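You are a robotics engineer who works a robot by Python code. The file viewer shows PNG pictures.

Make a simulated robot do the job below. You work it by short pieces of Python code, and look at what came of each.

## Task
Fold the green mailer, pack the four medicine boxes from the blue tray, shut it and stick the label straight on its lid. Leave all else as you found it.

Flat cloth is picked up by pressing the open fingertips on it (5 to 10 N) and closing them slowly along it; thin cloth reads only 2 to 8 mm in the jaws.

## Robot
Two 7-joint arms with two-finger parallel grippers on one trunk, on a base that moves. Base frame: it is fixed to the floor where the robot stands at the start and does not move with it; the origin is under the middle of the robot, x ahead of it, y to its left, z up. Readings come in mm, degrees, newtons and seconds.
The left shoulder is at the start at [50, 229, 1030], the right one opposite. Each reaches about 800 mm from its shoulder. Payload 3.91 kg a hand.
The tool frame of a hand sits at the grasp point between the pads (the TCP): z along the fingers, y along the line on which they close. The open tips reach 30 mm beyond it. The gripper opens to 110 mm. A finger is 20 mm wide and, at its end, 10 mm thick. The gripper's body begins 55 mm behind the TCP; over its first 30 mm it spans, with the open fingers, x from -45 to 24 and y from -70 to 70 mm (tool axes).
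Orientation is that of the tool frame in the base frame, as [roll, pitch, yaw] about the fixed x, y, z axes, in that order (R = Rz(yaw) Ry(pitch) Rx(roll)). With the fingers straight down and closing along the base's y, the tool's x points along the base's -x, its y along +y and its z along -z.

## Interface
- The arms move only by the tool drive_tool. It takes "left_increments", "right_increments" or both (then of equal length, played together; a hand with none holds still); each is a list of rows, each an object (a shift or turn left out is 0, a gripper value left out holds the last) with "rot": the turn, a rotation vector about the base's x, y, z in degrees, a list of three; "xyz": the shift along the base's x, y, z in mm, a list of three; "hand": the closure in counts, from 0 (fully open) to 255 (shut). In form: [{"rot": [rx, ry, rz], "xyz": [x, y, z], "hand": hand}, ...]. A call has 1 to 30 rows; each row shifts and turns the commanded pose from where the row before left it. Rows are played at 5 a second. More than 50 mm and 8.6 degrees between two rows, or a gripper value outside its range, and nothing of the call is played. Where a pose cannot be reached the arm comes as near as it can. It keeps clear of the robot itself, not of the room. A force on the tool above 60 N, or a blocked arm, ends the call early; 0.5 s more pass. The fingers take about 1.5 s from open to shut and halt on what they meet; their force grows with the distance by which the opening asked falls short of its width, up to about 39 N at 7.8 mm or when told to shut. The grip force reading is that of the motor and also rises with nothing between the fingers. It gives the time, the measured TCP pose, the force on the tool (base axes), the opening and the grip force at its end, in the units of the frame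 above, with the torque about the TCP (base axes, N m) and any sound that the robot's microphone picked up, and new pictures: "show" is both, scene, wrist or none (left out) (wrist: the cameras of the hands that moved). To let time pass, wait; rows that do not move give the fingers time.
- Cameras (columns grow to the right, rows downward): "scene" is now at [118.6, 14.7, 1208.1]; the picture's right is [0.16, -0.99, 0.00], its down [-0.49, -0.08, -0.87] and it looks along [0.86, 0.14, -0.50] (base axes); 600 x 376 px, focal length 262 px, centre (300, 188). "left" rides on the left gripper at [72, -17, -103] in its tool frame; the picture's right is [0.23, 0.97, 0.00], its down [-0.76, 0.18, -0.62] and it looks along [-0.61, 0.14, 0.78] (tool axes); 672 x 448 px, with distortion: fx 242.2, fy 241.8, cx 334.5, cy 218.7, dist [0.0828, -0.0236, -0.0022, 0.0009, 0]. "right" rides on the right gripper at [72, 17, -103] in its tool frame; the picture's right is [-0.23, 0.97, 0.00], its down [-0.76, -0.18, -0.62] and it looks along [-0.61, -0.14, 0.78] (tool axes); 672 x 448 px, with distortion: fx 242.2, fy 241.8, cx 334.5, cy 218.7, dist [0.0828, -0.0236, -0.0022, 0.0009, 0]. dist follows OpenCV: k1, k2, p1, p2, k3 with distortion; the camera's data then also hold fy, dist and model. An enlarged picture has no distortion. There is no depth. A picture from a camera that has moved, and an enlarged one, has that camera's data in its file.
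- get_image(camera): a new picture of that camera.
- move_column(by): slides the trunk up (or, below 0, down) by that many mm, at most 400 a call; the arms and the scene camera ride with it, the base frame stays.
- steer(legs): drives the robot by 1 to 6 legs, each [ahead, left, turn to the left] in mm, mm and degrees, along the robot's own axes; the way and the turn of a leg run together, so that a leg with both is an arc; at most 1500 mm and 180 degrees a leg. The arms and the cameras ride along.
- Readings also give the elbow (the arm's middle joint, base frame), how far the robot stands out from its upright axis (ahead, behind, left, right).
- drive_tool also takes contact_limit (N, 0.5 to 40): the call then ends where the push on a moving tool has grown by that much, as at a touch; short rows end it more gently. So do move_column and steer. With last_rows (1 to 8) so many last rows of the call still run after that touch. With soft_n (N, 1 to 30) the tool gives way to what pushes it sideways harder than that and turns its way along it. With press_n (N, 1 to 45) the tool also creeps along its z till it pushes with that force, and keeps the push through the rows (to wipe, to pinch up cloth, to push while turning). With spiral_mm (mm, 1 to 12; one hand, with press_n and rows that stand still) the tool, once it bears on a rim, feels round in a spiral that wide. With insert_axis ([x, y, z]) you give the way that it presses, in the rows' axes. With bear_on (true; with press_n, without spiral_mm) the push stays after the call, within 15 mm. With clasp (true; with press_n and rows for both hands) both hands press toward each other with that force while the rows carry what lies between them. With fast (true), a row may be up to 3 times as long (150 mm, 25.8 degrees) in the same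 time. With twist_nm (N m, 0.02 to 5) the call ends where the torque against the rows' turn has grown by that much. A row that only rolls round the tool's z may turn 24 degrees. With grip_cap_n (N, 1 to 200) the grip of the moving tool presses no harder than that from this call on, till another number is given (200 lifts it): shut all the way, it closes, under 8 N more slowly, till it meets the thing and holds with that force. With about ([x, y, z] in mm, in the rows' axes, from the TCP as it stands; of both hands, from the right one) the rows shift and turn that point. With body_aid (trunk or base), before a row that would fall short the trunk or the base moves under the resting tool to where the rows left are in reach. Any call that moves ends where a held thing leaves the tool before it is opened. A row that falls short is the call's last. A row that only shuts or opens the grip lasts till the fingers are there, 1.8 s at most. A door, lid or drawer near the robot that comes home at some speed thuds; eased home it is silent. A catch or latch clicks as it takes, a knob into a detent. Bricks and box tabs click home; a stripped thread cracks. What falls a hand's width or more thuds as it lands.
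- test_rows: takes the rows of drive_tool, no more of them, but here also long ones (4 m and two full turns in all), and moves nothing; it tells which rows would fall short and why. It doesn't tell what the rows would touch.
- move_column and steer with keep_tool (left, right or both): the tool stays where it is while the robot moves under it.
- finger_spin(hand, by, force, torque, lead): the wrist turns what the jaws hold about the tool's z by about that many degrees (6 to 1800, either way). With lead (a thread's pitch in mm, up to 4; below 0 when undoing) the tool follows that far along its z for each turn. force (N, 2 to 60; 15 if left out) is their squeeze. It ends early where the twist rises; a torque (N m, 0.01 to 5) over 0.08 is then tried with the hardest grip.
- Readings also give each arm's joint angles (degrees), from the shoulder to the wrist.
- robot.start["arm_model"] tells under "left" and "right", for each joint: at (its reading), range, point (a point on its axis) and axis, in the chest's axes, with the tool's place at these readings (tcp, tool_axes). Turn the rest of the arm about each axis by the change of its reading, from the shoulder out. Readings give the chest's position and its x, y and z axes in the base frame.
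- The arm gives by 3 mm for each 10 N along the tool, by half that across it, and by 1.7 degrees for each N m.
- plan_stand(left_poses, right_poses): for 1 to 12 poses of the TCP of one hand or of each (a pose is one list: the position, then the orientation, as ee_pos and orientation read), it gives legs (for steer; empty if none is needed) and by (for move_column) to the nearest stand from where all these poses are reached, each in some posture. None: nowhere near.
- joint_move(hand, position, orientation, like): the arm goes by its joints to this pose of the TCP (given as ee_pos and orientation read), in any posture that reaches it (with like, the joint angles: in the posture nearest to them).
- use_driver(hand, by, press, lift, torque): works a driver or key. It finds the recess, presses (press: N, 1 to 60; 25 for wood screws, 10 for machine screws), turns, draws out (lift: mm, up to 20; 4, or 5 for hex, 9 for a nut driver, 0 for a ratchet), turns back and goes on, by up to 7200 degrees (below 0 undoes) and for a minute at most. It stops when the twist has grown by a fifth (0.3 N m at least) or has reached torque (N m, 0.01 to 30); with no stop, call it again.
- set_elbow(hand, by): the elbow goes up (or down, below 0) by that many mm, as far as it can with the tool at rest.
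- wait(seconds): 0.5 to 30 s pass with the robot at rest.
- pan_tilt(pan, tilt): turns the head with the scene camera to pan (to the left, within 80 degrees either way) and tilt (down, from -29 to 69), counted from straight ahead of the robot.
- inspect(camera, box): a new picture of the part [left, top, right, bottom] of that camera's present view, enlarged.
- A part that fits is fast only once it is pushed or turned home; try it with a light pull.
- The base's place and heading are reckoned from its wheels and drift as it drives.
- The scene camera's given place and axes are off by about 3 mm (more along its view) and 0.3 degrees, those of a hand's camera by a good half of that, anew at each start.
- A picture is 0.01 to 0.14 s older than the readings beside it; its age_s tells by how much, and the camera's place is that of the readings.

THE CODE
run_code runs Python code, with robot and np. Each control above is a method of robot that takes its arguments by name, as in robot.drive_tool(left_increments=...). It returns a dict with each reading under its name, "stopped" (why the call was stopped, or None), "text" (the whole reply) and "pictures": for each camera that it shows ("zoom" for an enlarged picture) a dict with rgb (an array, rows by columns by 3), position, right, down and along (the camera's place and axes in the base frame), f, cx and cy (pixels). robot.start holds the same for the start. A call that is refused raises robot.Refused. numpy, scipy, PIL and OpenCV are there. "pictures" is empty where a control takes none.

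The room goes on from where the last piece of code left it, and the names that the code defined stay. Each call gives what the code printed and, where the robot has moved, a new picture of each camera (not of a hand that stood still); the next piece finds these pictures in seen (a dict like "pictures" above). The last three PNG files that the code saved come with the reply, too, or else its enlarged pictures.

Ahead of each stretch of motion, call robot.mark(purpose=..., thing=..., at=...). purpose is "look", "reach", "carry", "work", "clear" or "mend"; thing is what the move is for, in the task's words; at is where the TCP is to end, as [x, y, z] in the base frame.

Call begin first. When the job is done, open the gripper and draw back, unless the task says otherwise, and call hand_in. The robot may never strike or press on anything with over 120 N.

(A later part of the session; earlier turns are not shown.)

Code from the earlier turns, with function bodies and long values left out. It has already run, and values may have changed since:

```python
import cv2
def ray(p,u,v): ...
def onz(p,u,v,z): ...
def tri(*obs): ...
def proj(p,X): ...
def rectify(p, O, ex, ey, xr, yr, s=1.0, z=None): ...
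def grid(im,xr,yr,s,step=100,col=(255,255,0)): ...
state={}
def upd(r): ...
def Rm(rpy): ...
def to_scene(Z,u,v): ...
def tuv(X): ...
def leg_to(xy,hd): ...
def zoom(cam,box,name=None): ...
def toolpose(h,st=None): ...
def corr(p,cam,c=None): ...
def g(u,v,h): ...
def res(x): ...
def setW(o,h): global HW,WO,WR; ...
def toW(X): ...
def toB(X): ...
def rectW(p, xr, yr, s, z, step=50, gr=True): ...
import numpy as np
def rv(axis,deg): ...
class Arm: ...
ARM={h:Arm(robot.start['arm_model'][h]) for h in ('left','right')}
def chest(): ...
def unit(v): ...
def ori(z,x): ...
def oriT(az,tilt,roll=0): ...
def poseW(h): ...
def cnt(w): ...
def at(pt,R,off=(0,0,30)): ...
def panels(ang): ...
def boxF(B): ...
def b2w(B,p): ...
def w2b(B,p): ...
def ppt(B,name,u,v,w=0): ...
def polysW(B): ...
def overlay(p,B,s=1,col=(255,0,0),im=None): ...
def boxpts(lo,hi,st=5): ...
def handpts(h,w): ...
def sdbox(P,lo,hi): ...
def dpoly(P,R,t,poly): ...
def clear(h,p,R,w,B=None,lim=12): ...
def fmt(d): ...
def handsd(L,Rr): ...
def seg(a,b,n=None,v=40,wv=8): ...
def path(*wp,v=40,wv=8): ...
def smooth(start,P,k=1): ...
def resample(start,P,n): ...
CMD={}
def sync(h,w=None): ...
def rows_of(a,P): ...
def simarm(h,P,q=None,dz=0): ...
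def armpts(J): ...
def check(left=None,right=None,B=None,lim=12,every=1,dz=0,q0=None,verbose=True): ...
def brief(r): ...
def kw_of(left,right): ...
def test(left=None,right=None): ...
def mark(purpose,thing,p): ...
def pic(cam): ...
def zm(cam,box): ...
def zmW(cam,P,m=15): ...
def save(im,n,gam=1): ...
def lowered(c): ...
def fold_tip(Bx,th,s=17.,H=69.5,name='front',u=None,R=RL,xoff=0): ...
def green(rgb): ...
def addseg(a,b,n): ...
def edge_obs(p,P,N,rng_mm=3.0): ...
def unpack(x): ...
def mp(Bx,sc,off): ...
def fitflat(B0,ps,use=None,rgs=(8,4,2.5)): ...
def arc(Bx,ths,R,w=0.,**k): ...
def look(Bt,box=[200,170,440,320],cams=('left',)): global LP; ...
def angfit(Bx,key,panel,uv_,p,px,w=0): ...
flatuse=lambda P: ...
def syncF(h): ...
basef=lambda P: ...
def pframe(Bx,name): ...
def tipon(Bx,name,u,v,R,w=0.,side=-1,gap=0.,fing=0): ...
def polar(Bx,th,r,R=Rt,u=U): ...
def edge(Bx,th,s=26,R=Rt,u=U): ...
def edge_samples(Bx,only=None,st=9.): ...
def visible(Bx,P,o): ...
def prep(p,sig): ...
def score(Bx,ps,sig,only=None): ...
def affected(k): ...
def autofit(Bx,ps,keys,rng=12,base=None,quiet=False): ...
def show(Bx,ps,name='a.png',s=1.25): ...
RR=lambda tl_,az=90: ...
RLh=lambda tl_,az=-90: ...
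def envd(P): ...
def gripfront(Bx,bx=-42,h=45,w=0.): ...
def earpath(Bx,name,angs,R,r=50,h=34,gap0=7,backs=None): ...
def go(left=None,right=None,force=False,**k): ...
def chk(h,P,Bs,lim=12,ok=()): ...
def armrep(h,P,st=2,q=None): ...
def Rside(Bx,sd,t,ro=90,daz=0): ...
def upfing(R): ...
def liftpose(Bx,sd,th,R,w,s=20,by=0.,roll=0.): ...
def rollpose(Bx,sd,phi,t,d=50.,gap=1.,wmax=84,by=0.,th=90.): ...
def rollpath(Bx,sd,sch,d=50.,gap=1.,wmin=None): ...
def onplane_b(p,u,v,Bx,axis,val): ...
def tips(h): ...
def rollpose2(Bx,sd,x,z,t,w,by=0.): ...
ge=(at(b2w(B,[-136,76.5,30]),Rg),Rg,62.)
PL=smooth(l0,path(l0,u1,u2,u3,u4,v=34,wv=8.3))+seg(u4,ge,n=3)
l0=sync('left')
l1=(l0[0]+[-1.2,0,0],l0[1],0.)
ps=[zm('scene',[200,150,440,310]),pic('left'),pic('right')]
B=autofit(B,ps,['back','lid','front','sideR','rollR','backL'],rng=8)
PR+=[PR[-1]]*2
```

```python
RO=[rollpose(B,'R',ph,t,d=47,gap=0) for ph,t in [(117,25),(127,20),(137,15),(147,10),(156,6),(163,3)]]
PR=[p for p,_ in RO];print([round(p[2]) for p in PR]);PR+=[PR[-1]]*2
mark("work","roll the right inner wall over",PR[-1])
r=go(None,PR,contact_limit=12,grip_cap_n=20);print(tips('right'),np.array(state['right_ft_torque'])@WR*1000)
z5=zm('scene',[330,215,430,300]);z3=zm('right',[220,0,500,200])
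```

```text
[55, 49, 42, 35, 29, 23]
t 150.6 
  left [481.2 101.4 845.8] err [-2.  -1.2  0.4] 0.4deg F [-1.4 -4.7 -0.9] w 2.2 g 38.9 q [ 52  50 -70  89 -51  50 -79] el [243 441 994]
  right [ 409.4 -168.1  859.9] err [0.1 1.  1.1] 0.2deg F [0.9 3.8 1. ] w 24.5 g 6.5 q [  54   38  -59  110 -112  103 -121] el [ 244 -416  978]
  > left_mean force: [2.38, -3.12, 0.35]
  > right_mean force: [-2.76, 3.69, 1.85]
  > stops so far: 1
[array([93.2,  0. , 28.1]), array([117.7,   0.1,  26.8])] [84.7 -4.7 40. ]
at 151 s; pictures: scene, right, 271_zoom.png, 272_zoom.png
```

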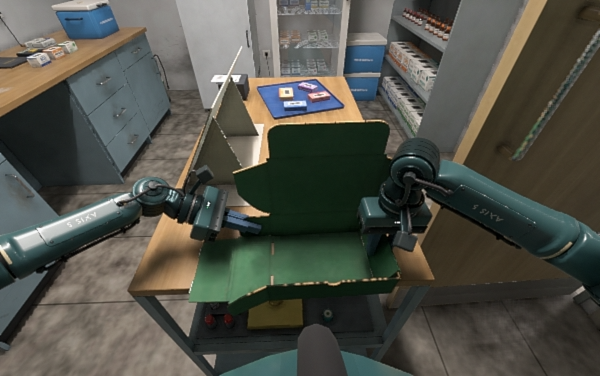

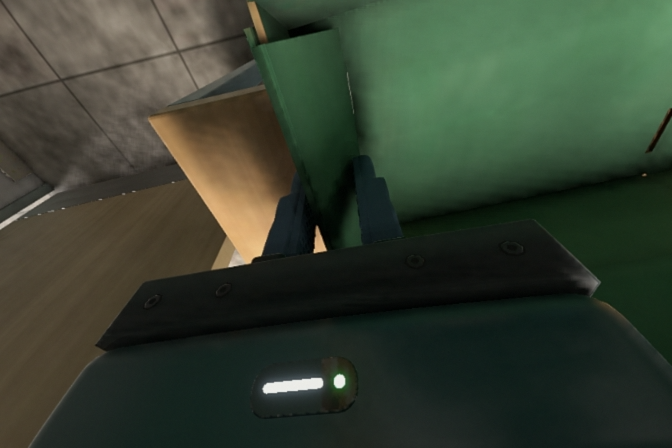

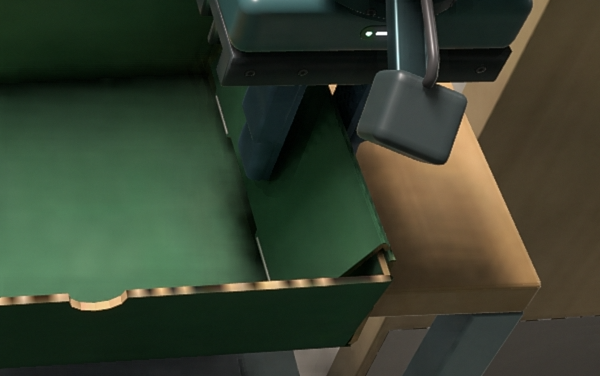

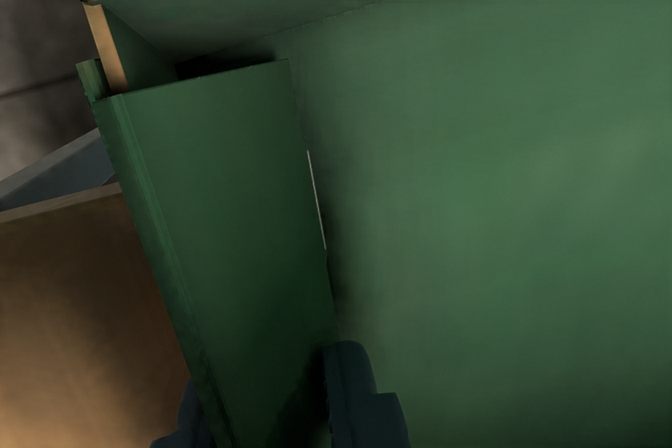

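```python
R0=Rside(B,'R',0)
def pinch(Bx,sd,h,w,c=112.8,R=None):
    q=1 if sd=='R' else -1;R=Rside(Bx,sd,0) if R is None else R
    return (at(b2w(Bx,[q*c,0,h]),R),R,w)
PR=[pinch(B,'R',26,17,109.3,Rside(B,'R',1.5)),pinch(B,'R',26,12,111.5),pinch(B,'R',26,6,112.6),pinch(B,'R',26,0,112.6)];PR+=[PR[-1]]*4
mark("work","press the right inner wall home",PR[-1])
r=go(None,PR,grip_cap_n=25);print(tips('right'))
z5=zm('scene',[330,215,430,300]);z3=zm('right',[220,0,500,200])
```

```text
t 153.1 
  left [481.8 103.4 846.7] err [-1.4  0.9  1.3] 0.3deg F [-0.9 -1.6  0.9] w 2.2 g 39.2 q [ 52  50 -70  89 -51  50 -79] el [242 445 994]
  right [ 408.6 -173.5  859.1] err [-0.8  0.2  0.6] 0.2deg F [ 0.5  2.  -0.5] w 8.1 g 23.5 q [  58   39  -64  110 -112  103 -120] el [ 251 -421  991]
  > left_mean force: [1.56, -2.29, 0.37]
  > right_mean force: [-1.64, 2.02, 0.0]
  > stops so far: 1
[array([108.4,  -0.8,  26.6]), array([116.5,  -0.8,  26.6])]
at 153 s; pictures: scene, right, 276_zoom.png, 277_zoom.png
```

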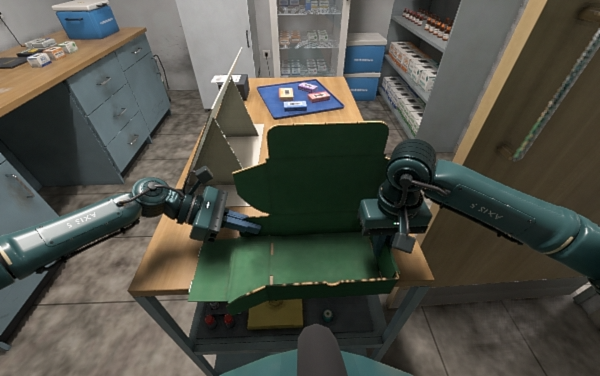

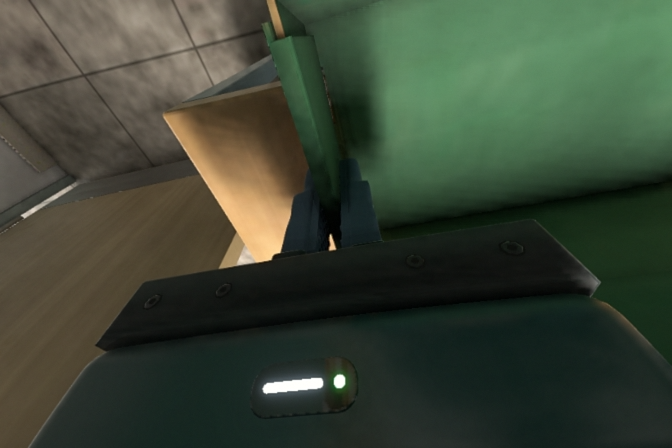

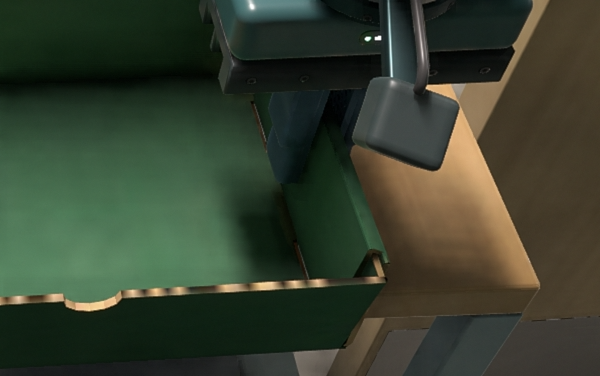

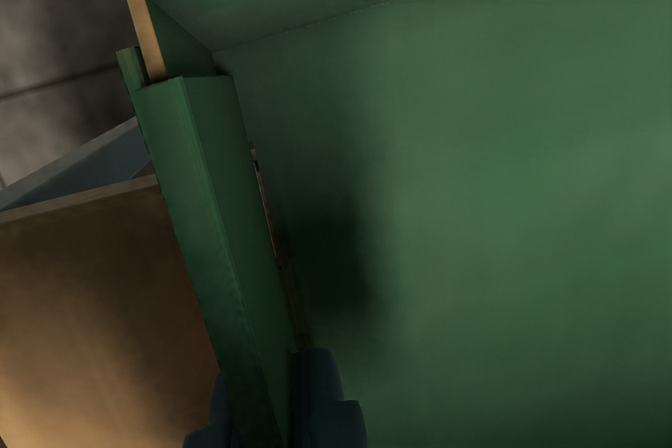

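```python
B['sideR']=90;B['rollR']=180
ps=pic('scene');pl=pic('left');pr=pic('right')
save(np.hstack([cv2.resize(pl['rgb'],None,fx=1.25,fy=1.25),cv2.resize(pr['rgb'],None,fx=1.25,fy=1.25)]),'a.png',0.8)
save(cv2.resize(ps['rgb'],None,fx=2,fy=2,interpolation=cv2.INTER_CUBIC),'b.png',0.8)
z=zmW('scene',b2w(B,[[110,-75,0],[110,75,0],[110,-75,80],[110,75,80],[60,0,0]]),m=8)
save(z['rgb'],'c.png',0.7)
```

```text
at 153 s; pictures: a.png, b.png, c.png
```

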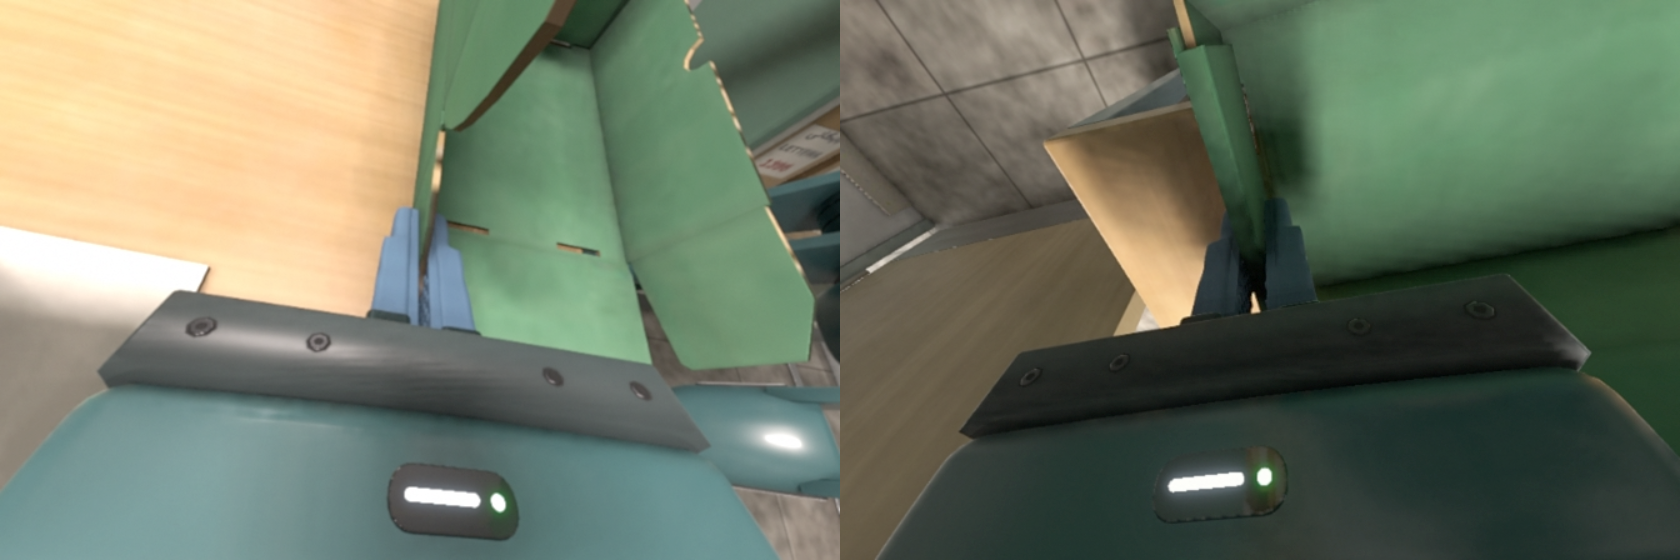

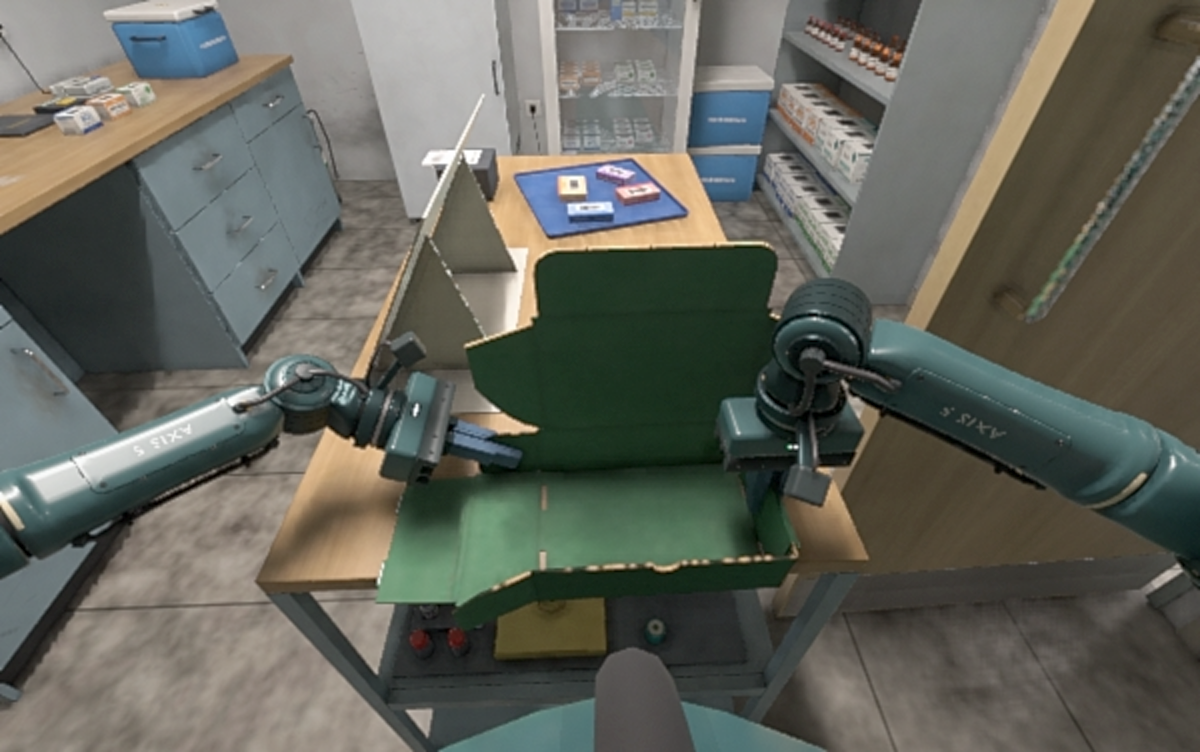

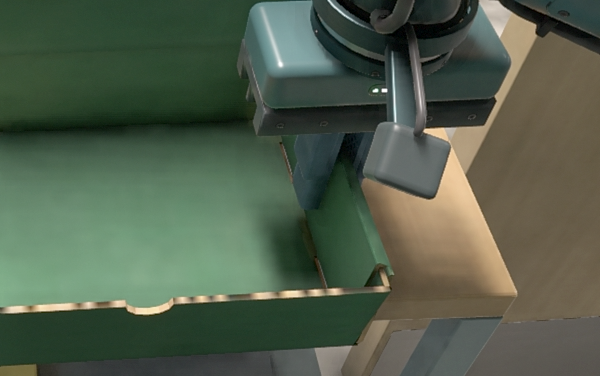

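```python
z1=zm('right',[240,0,420,120]);z2=zm('right',[260,60,400,160]);z3=zm('left',[400,0,512,75])
save(z1['rgb'],'a.png',0.6);save(z3['rgb'],'b.png',0.6)
z=zmW('scene',b2w(B,[[110,-75,0],[110,-20,0],[110,-75,80]]),m=4)
save(cv2.resize(z['rgb'],None,fx=2,fy=2,interpolation=cv2.INTER_CUBIC),'c.png',0.55)
print(state['text'])
```

```text
Traceback (most recent call last):
  File "code95", line 5, in <module>
    print(state['text'])
          ~~~~~^^^^^^^^
KeyError: 'text'
at 153 s; pictures: a.png, b.png, c.png
```

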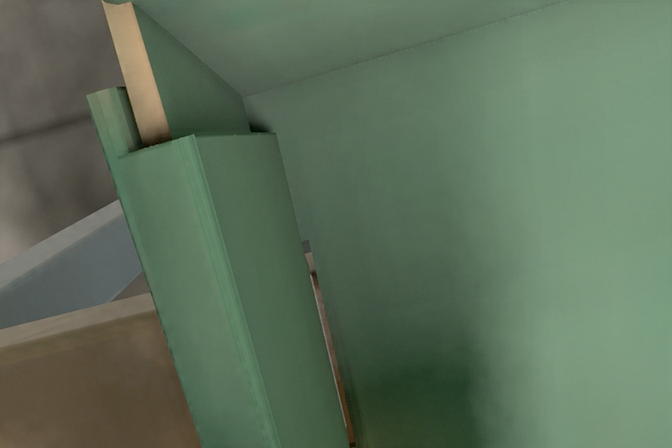

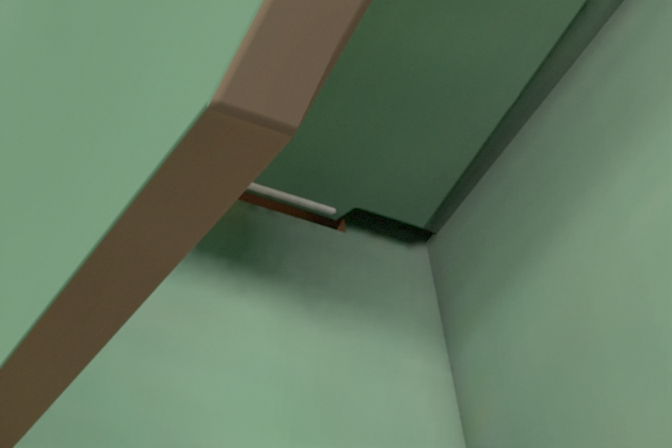

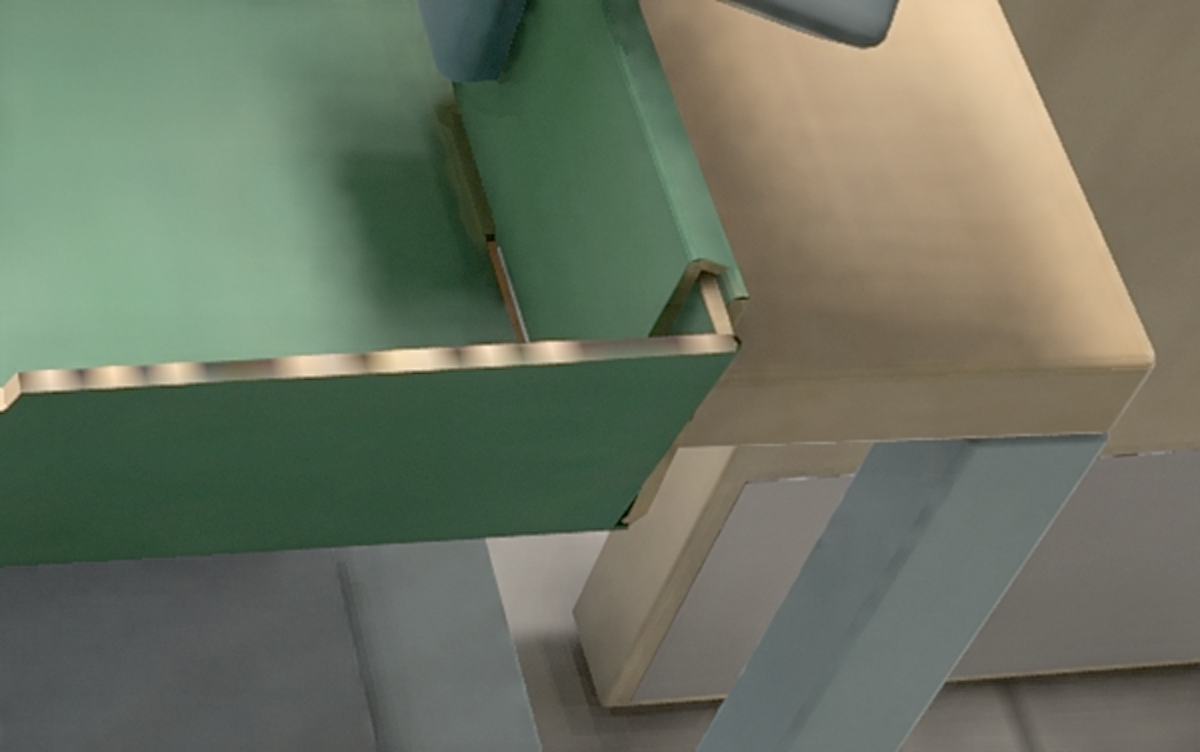

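```python
a=CMD['right'];print(a[0],a[2],poseW('right')[0])
b=(a[0]+[0,0,-28.],a[1],a[2])
mark('work','right inner wall of the mailer',b[0]+[0,0,20])
r=go(right=seg(a,b,n=7),contact_limit=36,grip_cap_n=22)
print(r['text']);print(tips('right'))
z1=zm('right',[240,0,420,120]);save(z1['rgb'],'a.png',0.6)
z=zmW('scene',b2w(B,[[110,-75,0],[110,-20,0],[110,-75,80]]),m=4)
save(cv2.resize(z['rgb'],None,fx=2,fy=2,interpolation=cv2.INTER_CUBIC),'c.png',0.55)
```

```text
[ 409.3 -173.7  858.5] 0 [ 408.6 -173.5  859.1]
t 155.0 
  left [481.8 103.3 844.9] err [-1.5  0.7 -0.5] 0.2deg F [ 0.7 -1.5 -0.6] w 2.2 g 38.9 q [ 52  50 -70  89 -51  50 -79] el [242 445 994]
  right [ 410.8 -172.2  845.2] err [ 1.5  1.5 14.7] 1.0deg F [-2.4 -0.  27.9] w 8.7 g 24.4 q [  56   39  -65  109 -114  100 -121] el [ 245 -422  987]
  > stops so far: 1
time_s: 155.0
left_ee_pos: [711.2, -19.4, 844.9]
left_orientation: [179.4, -62.3, -40.9]
left_wrist_force: [1.6, -0.5, -0.6]
left_ft_torque: [-0.06, 0.13, 0.0]
left_opening: 2.2
left_gripper_force: 38.9
left_joint angles: [52.3, 49.9, -70.0, 89.1, -51.3, 50.3, -79.2]
left_elbow: [297.0, 29.9, 993.8]
right_ee_pos: [869.3, -255.9, 845.2]
right_orientation: [179.9, 0.9, -131.0]
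right_wrist_force: [-1.6, -1.8, 27.9]
right_ft_torque: [-0.04, -0.01, 0.18]
right_opening: 8.7
right_gripper_force: 24.4
right_joint angles: [56.3, 38.9, -64.6, 109.4, -114.1, 100.2, -121.0]
right_elbow: [944.7, -545.7, 987.4]
right joints allow a turn about the tool's z of: [300.0, -50.0]
trunk travel left (down, up): [-339.0, 164.0]
robot x, y, heading: [467.1, -447.4, 45.6]
stands out: [530.0, 295.0, 524.0, 478.0]
chest position: [465.7, -447.5, 1119.5]
chest axes: [[0.6998, 0.7143, 0.002], [-0.7143, 0.6998, -0.0006], [-0.0018, -0.0011, 1.0]]
head pan, tilt: [-0.1, 42.1]
stops so far: 1
[array([106.7,   2. ,  12.7]), array([115.4,   2. ,  12.7])]
at 155 s; pictures: scene, right, a.png, c.png
```

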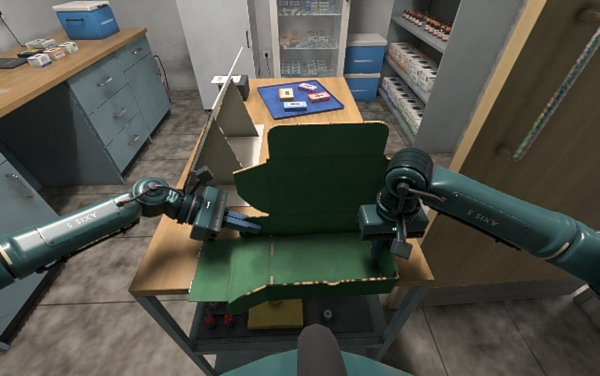

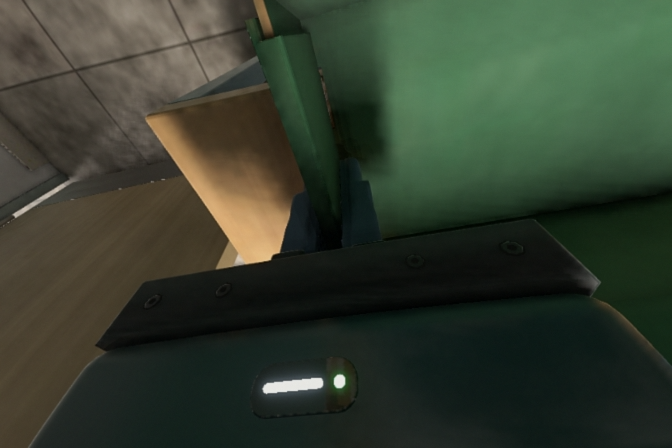

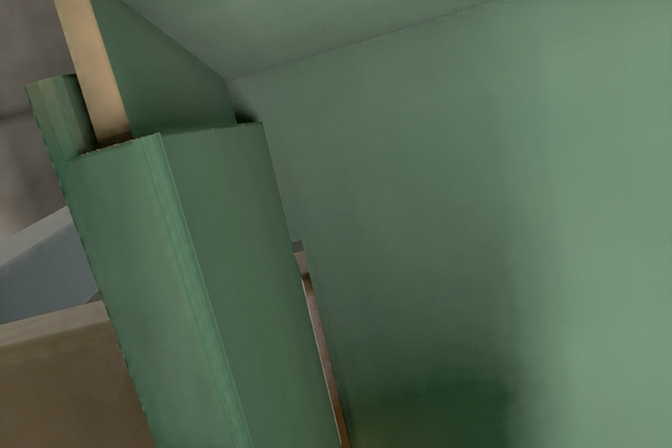

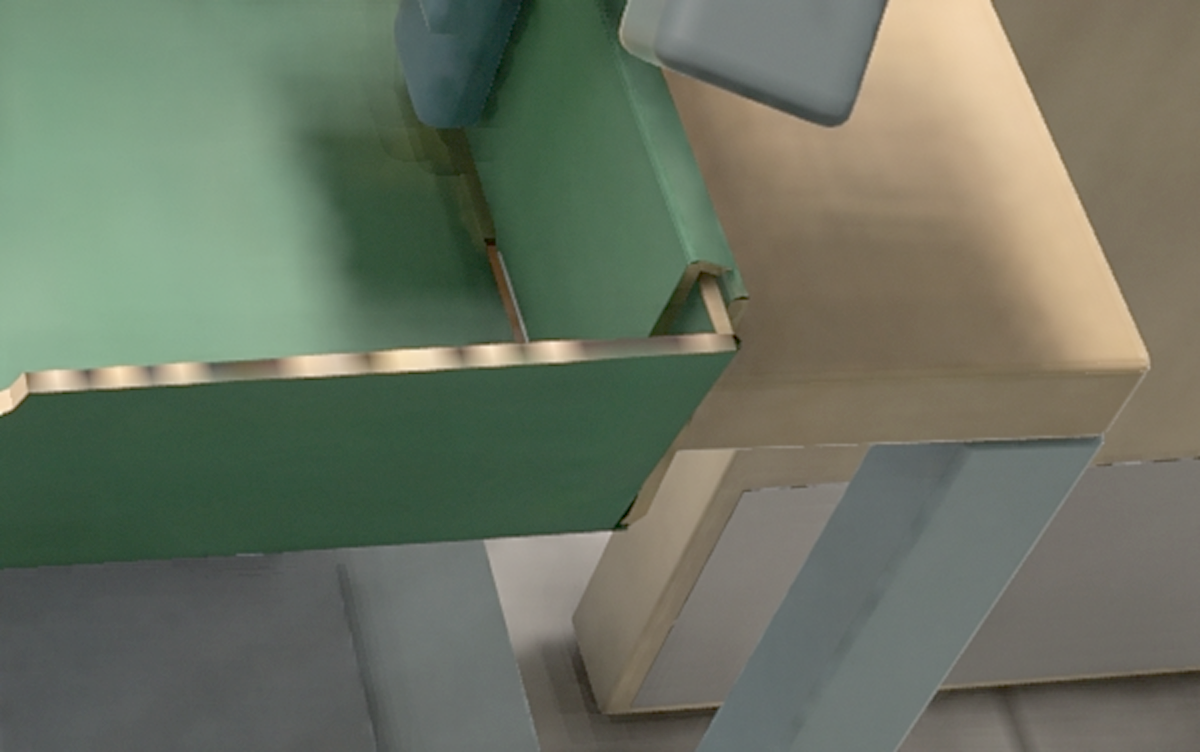

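```python
p,R=poseW('right');bxv=boxF(B)[0][:,0]
piv=p+R@[0,0,10]
def leanp(phi,dz=0,piv=piv,R=R):
    Rn=rv(bxv,phi)@R
    return (at(piv+[0,0,dz],Rn,(0,0,10)),Rn,0.)
for phi in (0,28,35):
    P=leanp(phi);print(phi,w2b(B,P[0]+P[1]@[24,0,-55]),w2b(B,P[0]+P[1]@[10,0,30]),fmt(clear('right',P[0],P[1],8.7,B)))
P=[leanp(f) for f in (0,4,10,16,22,27,31,35)]
armrep('right',P,1);print(ARM['right'].rng)
test(right=P)
```

```text
0 [111.3 -23.3  97.3] [111.1  -8.   12.5] f-:backR=-0 f-:spineR=-0 f+:innerR=-0 f-:sideR=-0 f+:spineR=1 f-:frontR=3 f+:frontR=4 f-:innerR=7 f+:backR=9 f+:sideR=9
28 [111.3 -50.7  78. ] [111.1   2.6  10.4] f-:spineR=-1 f-:backR=-1 f+:innerR=-0 f-:sideR=-0 f+:spineR=1 f-:frontR=3 f+:frontR=4 body:spineR=5 body:innerR=6 body:sideR=6 f-:innerR=7 body:frontR=7 f+:backR=8 f+:sideR=9 f+:base=10 f-:base=10
35 [111.3 -55.9  71.3] [111.1   5.3  10.6] f-:spineR=-1 f-:backR=-1 body:innerR=-0 body:spineR=-0 f+:innerR=-0 f-:sideR=-0 f+:spineR=1 body:sideR=1 body:frontR=2 f-:frontR=2 f+:frontR=4 f-:innerR=7 f+:backR=8 f+:sideR=9 f+:base=11 f-:base=11
0 [  57   39  -65  110 -114  100 -121] [ 245. -421.  989.]  
1 [  56   40  -65  113 -117   98 -119] [ 240. -426.  988.]  
2 [  54   42  -65  117 -123   96 -117] [ 231. -433.  985.]  
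3 [  52   44  -66  122 -130   93 -115] [ 222. -440.  982.]  
4 [  51   45  -67  125 -137   91 -113] [ 213. -446.  979.]  
5 [  49   47  -68  128 -144   89 -111] [ 205. -450.  977.]  
6 [  48   47  -70  130 -149   87 -109] [ 200. -454.  976.]  
7 [  48   49  -73  131 -155   85 -107] [ 196. -457.  978.]  
[[ -66.  170.]
 [ -23.  147.]
 [-147.  147.]
 [   2.  144.]
 [-164.  164.]
 [-115.  115.]
 [-172.  172.]]
every row is in reach
at 155 s; pictures: scene
```

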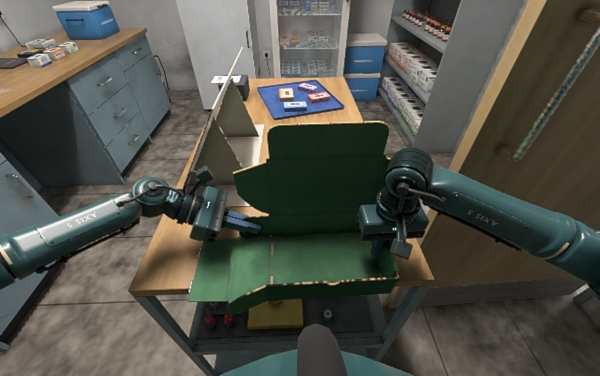

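```python
P=[leanp(f,dz) for f,dz in ((0,-3),(4,-2),(10,-2),(16,-2),(21,-2),(25,-2),(28,-2))]
mark('work','right inner wall of the mailer',P[-1])
r=go(right=P,grip_cap_n=12)
print(tips('right'),r['right_ft_torque'])
z=zmW('scene',b2w(B,[[110,-75,0],[110,40,0],[110,-75,110],[40,0,0]]),m=6)
save(cv2.resize(z['rgb'],None,fx=2,fy=2,interpolation=cv2.INTER_CUBIC),'c.png',0.55)
save(zm('left',[330,0,560,150])['rgb'],'b.png',0.6)
```

```text
t 156.7 
  left [482.9 103.  847.6] err [-0.3  0.4  2.2] 0.2deg F [ 1.3 -0.4  3.2] w 2.2 g 39.2 q [ 52  50 -70  89 -51  50 -80] el [241 444 995]
  right [ 405.2 -172.9  842.8] err [-1.  -0.7  0.8] 1.3deg F [0.6 1.5 1.9] w 8.6 g 24.3 q [  50   47  -70  128 -143   88 -110] el [ 209 -452  982]
  > stops so far: 1
[array([107.4,   9.8,  13.7]), array([116. ,   9.8,  13.7])] [-0.5, 0.21, 0.0]
at 157 s; pictures: scene, right, c.png, b.png
```

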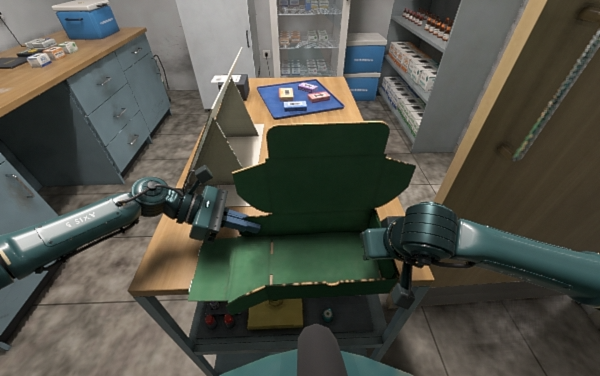

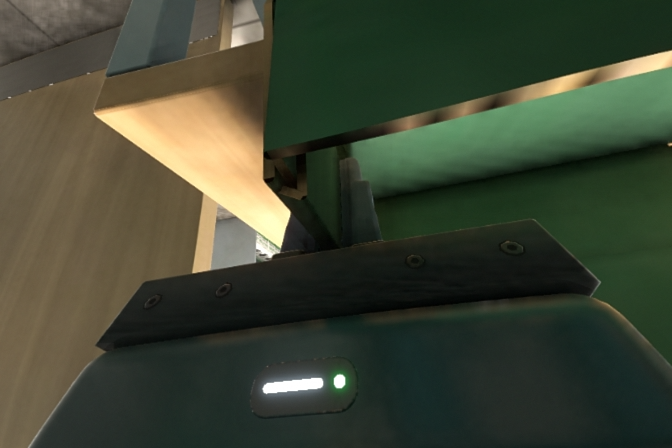

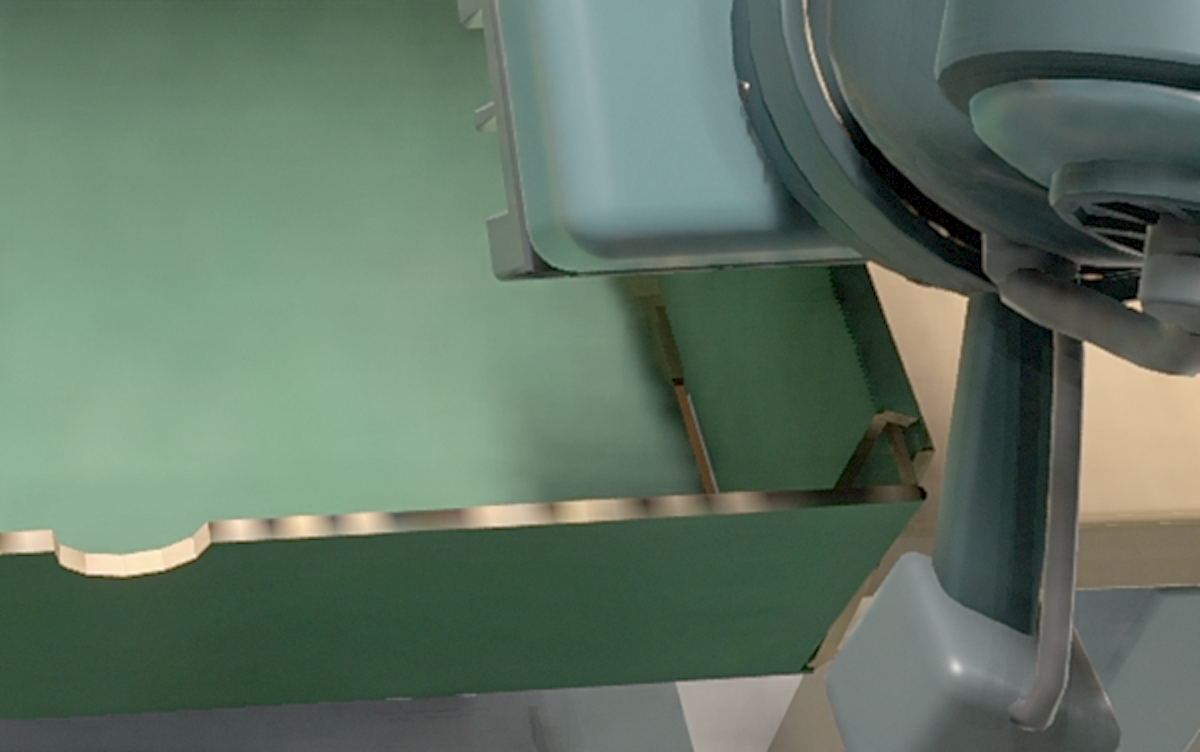

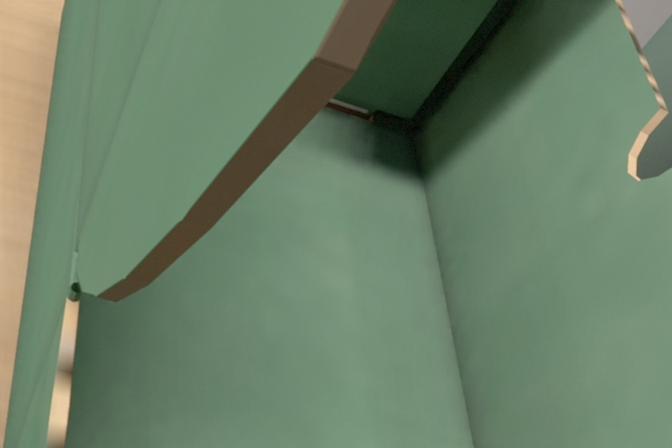

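```python
P=[leanp(f,dz)[:2]+(6.5,) for f,dz in ((29.5,-3),(31,-5),(32,-9),(32.5,-13),(33,-17),(33,-20),(33,-23))]
mark('work','right inner wall of the mailer',P[1])
r=go(right=P,contact_limit=40,grip_cap_n=200)
print(tips('right'),r['right_ft_torque']);p_,R_=poseW('right');print(w2b(B,p_+R_@[24,0,-55]))
z=zmW('scene',b2w(B,[[110,-75,0],[110,40,0],[110,-75,110],[40,0,0]]),m=6)
save(cv2.resize(z['rgb'],None,fx=2,fy=2,interpolation=cv2.INTER_CUBIC),'c.png',0.55)
save(zm('left',[400,0,512,75])['rgb'],'b.png',0.6)
```

```text
t 158.9 STOP: stopped in row 7 (right hand): the force on the tool changed by as much as was asked; the commanded pose now lies on the row's line, as far along as the tool got
  left [481.3 102.6 847. ] err [-1.9  0.   1.6] 0.3deg F [-1.2 -0.6  0.8] w 2.2 g 38.5 q [ 52  50 -70  89 -51  50 -80] el [239 444 994]
  right [ 406.8 -172.7  841.4] err [0. 0. 0.] 0.0deg F [-0.2 -0.3  2.8] w 8.6 g 24.4 q [  49   48  -71  130 -150   86 -108] el [ 198 -454  980]
  > stops so far: 1
  > stopped in row 7 (right hand): the force on the tool changed by as much as was asked; the commanded pose now lies on the row's line, as far along as the tool got
[array([107.1,  13.8,  13.7]), array([115.7,  13.9,  13.7])] [-0.23, 0.19, 0.02]
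[112.  -52.5  72. ]
at 159 s; pictures: scene, right, c.png, b.png
```

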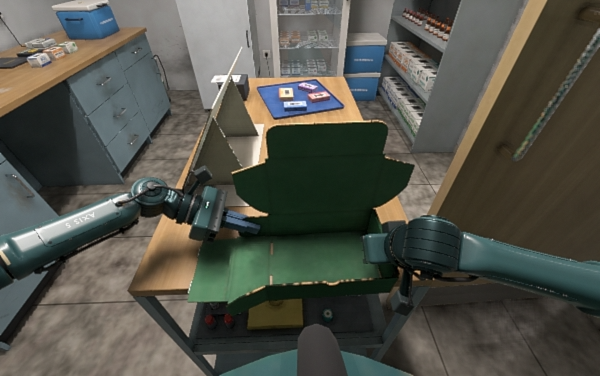

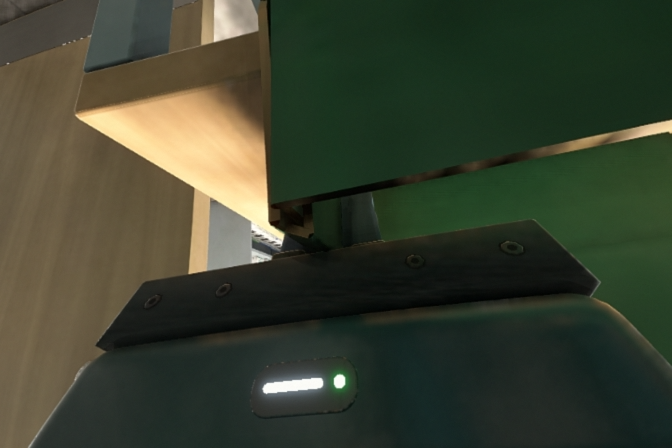

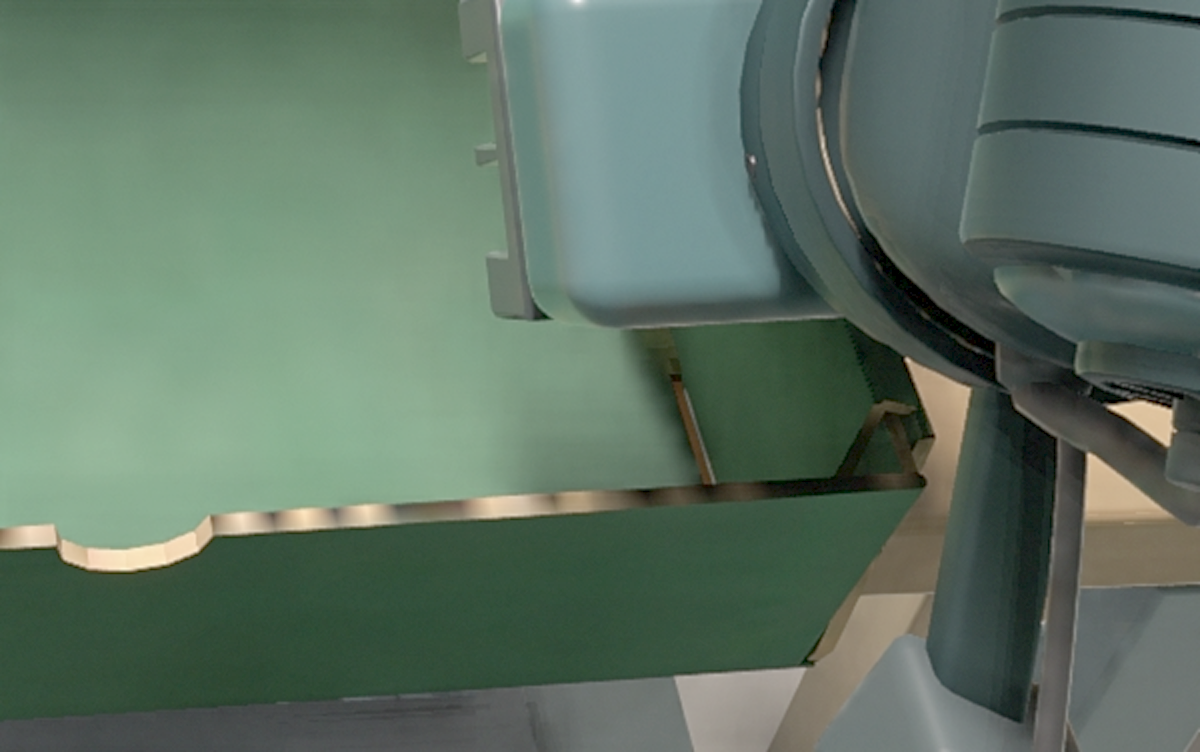

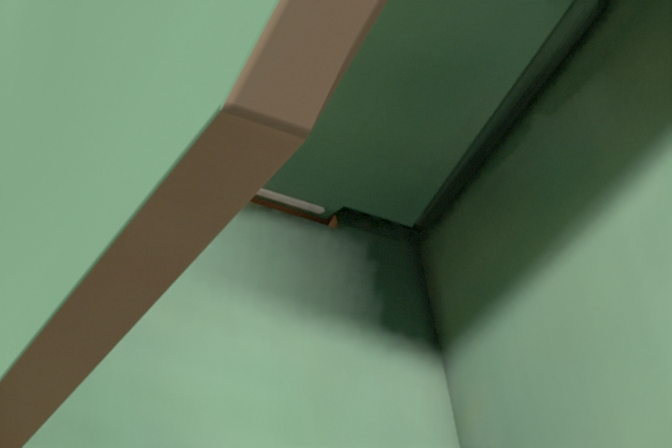

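```python
z=zm('right',[250,180,362,255]);save(cv2.resize(z['rgb'],None,fx=1.6,fy=1.6,interpolation=cv2.INTER_CUBIC),'a.png',0.4)
save(overlay(z,dict(B,front=84),1.6),'b.png',0.45)
z2=zmW('scene',b2w(B,[[110,-75,0],[110,-75,80],[110,-30,0]]),m=3)
save(np.hstack([cv2.resize(z2['rgb'],None,fx=1.6,fy=1.6,interpolation=cv2.INTER_CUBIC),overlay(z2,dict(B,front=84),1.6)]),'c.png',0.5)
```

```text
at 159 s; pictures: a.png, b.png, c.png
```

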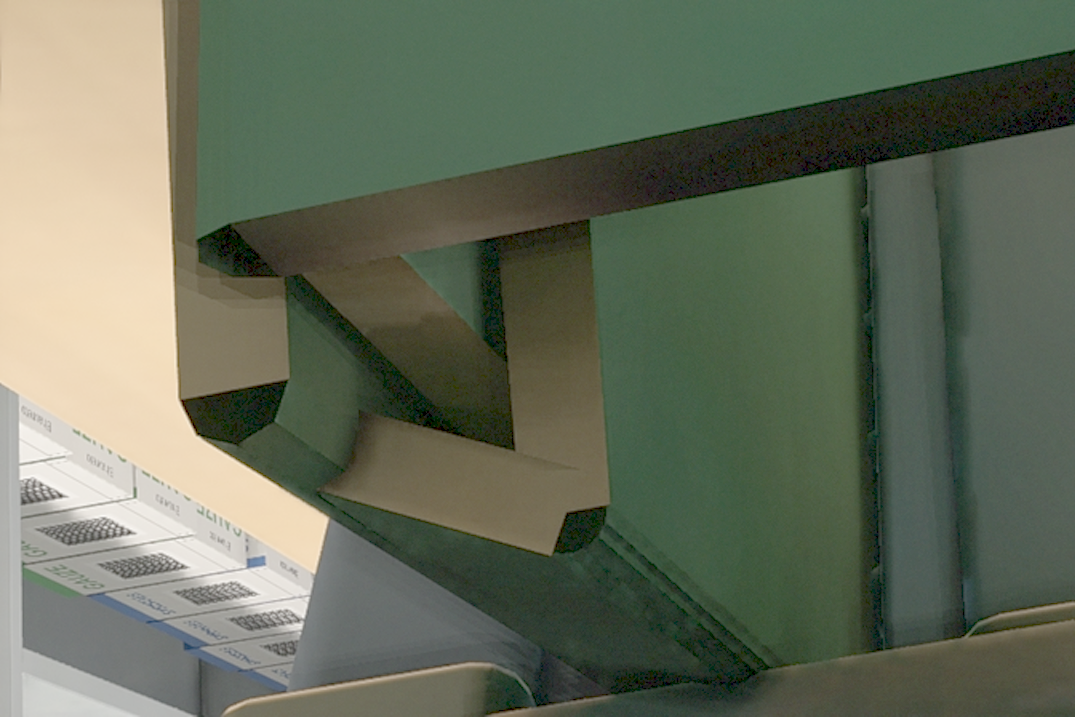

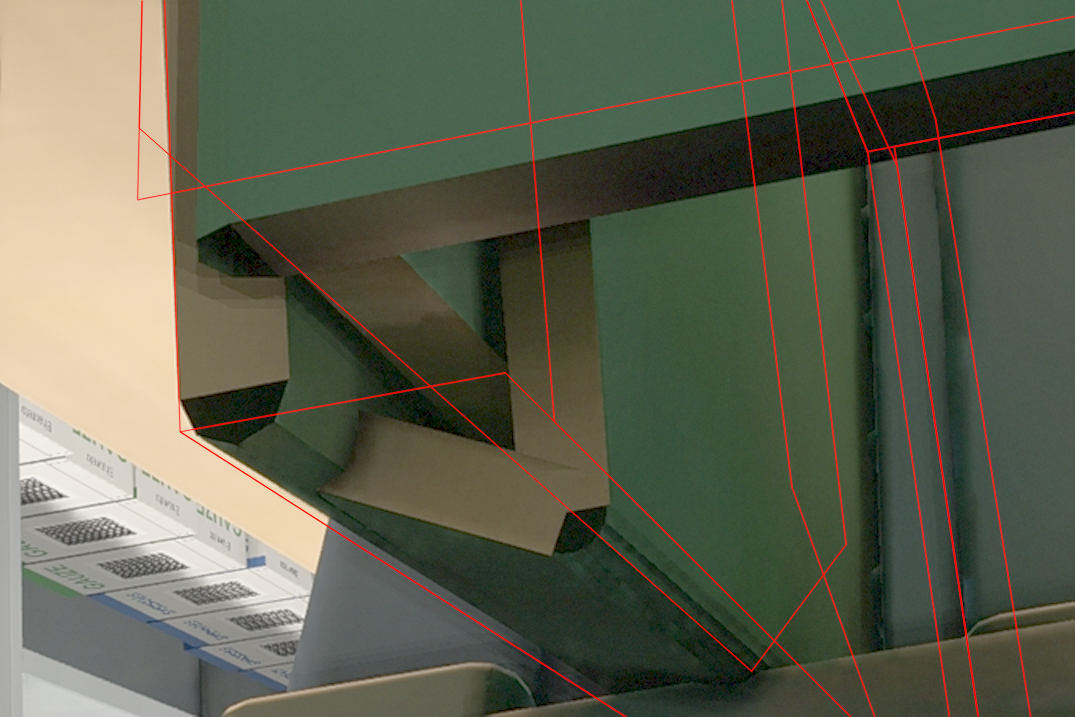

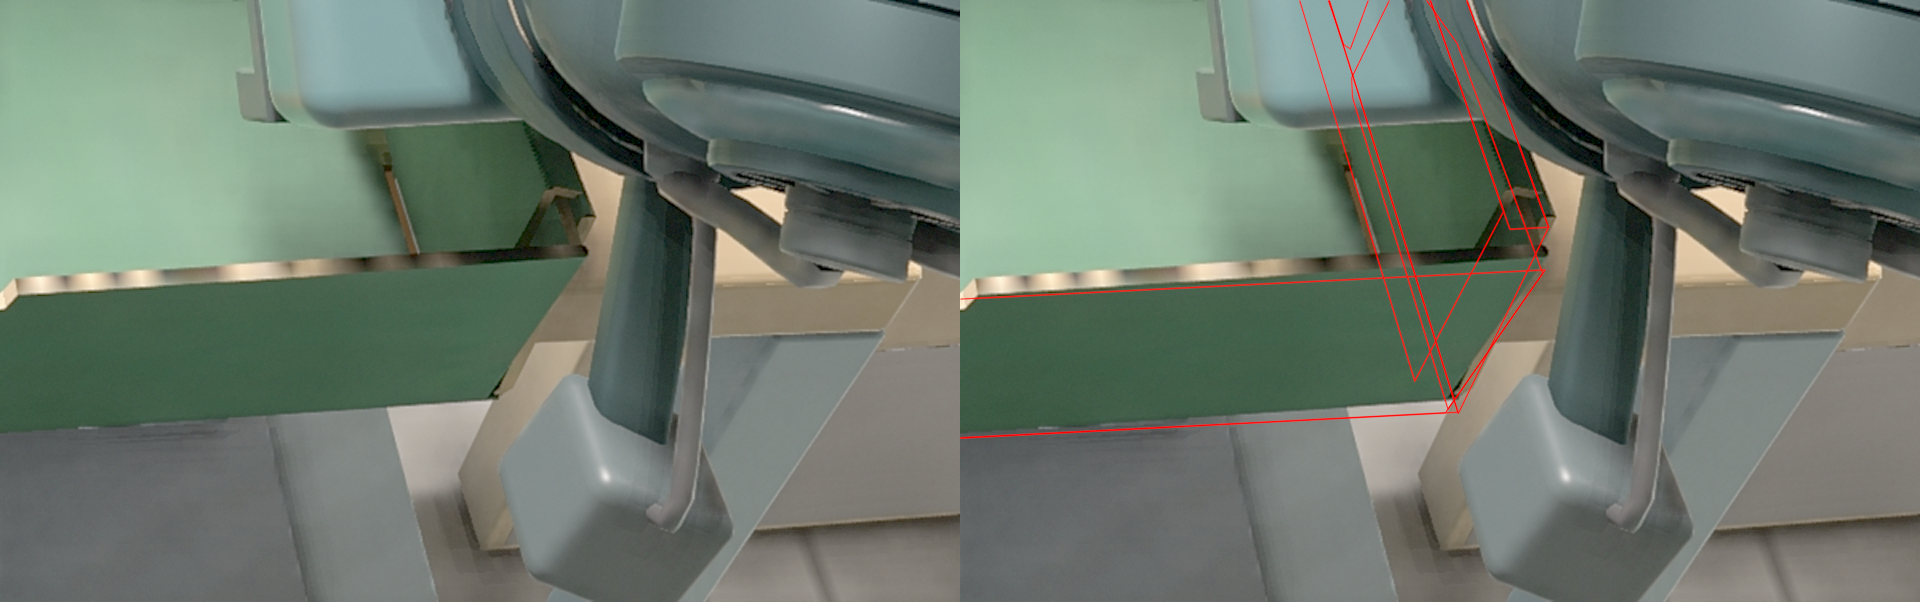

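```python
a=sync('right');a=(a[0],a[1],13.)
b=(a[0],a[1],0.)
mark('work','right inner wall of the mailer',a[0]+[0,0,-4])
r=go(right=[a,b],grip_cap_n=8)
print(tips('right'),r['right_ft_torque'])
P=seg(b,(b[0]+[0,0,-25.],b[1],0.),n=6)
r=go(right=P,contact_limit=40)
print(tips('right'),r['right_ft_torque']);p_,R_=poseW('right');print(w2b(B,p_+R_@[24,0,-55]))
z=zm('right',[250,180,362,255]);save(cv2.resize(z['rgb'],None,fx=1.6,fy=1.6,interpolation=cv2.INTER_CUBIC),'a.png',0.4)
save(zm('left',[400,0,512,75])['rgb'],'b.png',0.6)
```

```text
t 160.0 
  left [482.  103.5 846.3] err [-1.2  0.9  0.9] 0.3deg F [ 0.4 -3.4  0.6] w 2.2 g 39.2 q [ 52  50 -70  89 -51  50 -80] el [239 444 994]
  right [ 406.  -171.8  843.3] err [-0.9  0.8  1.9] 0.5deg F [1.  0.8 5.7] w 9.2 g 5.7 q [  48   48  -71  130 -151   86 -108] el [ 198 -454  980]
  > left_mean force: [0.98, -0.91, 1.51]
  > right_mean force: [1.17, 1.55, 4.77]
  > stops so far: 1
[array([106. ,  13.1,  15.7]), array([115.2,  13.1,  15.7])] [-0.25, 0.09, 0.0]
t 161.9 STOP: stopped in row 6 (right hand): the force on the tool changed by as much as was asked; the commanded pose now lies on the row's line, as far along as the tool got
  left [481.7 105.6 846.7] err [-1.5  3.1  1.3] 0.1deg F [-0.3 -1.3  2.7] w 2.2 g 38.8 q [ 52  50 -70  89 -51  50 -80] el [245 443 994]
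  right [ 406.7 -171.7  839.4] err [0. 0. 0.] 0.0deg F [ 0.1 -1.8  7.5] w 9.7 g 7.1 q [  49   48  -72  129 -150   86 -108] el [ 202 -455  975]
  > heard: click, click
  > stops so far: 1
  > stopped in row 6 (right hand): the force on the tool changed by as much as was asked; the commanded pose now lies on the row's line, as far along as the tool got
[array([105.6,  13.3,  11.5]), array([115.3,  13.4,  11.5])] [-0.54, 0.46, 0.06]
[110.9 -52.2  70.7]
at 162 s; pictures: scene, a.png, b.png
```

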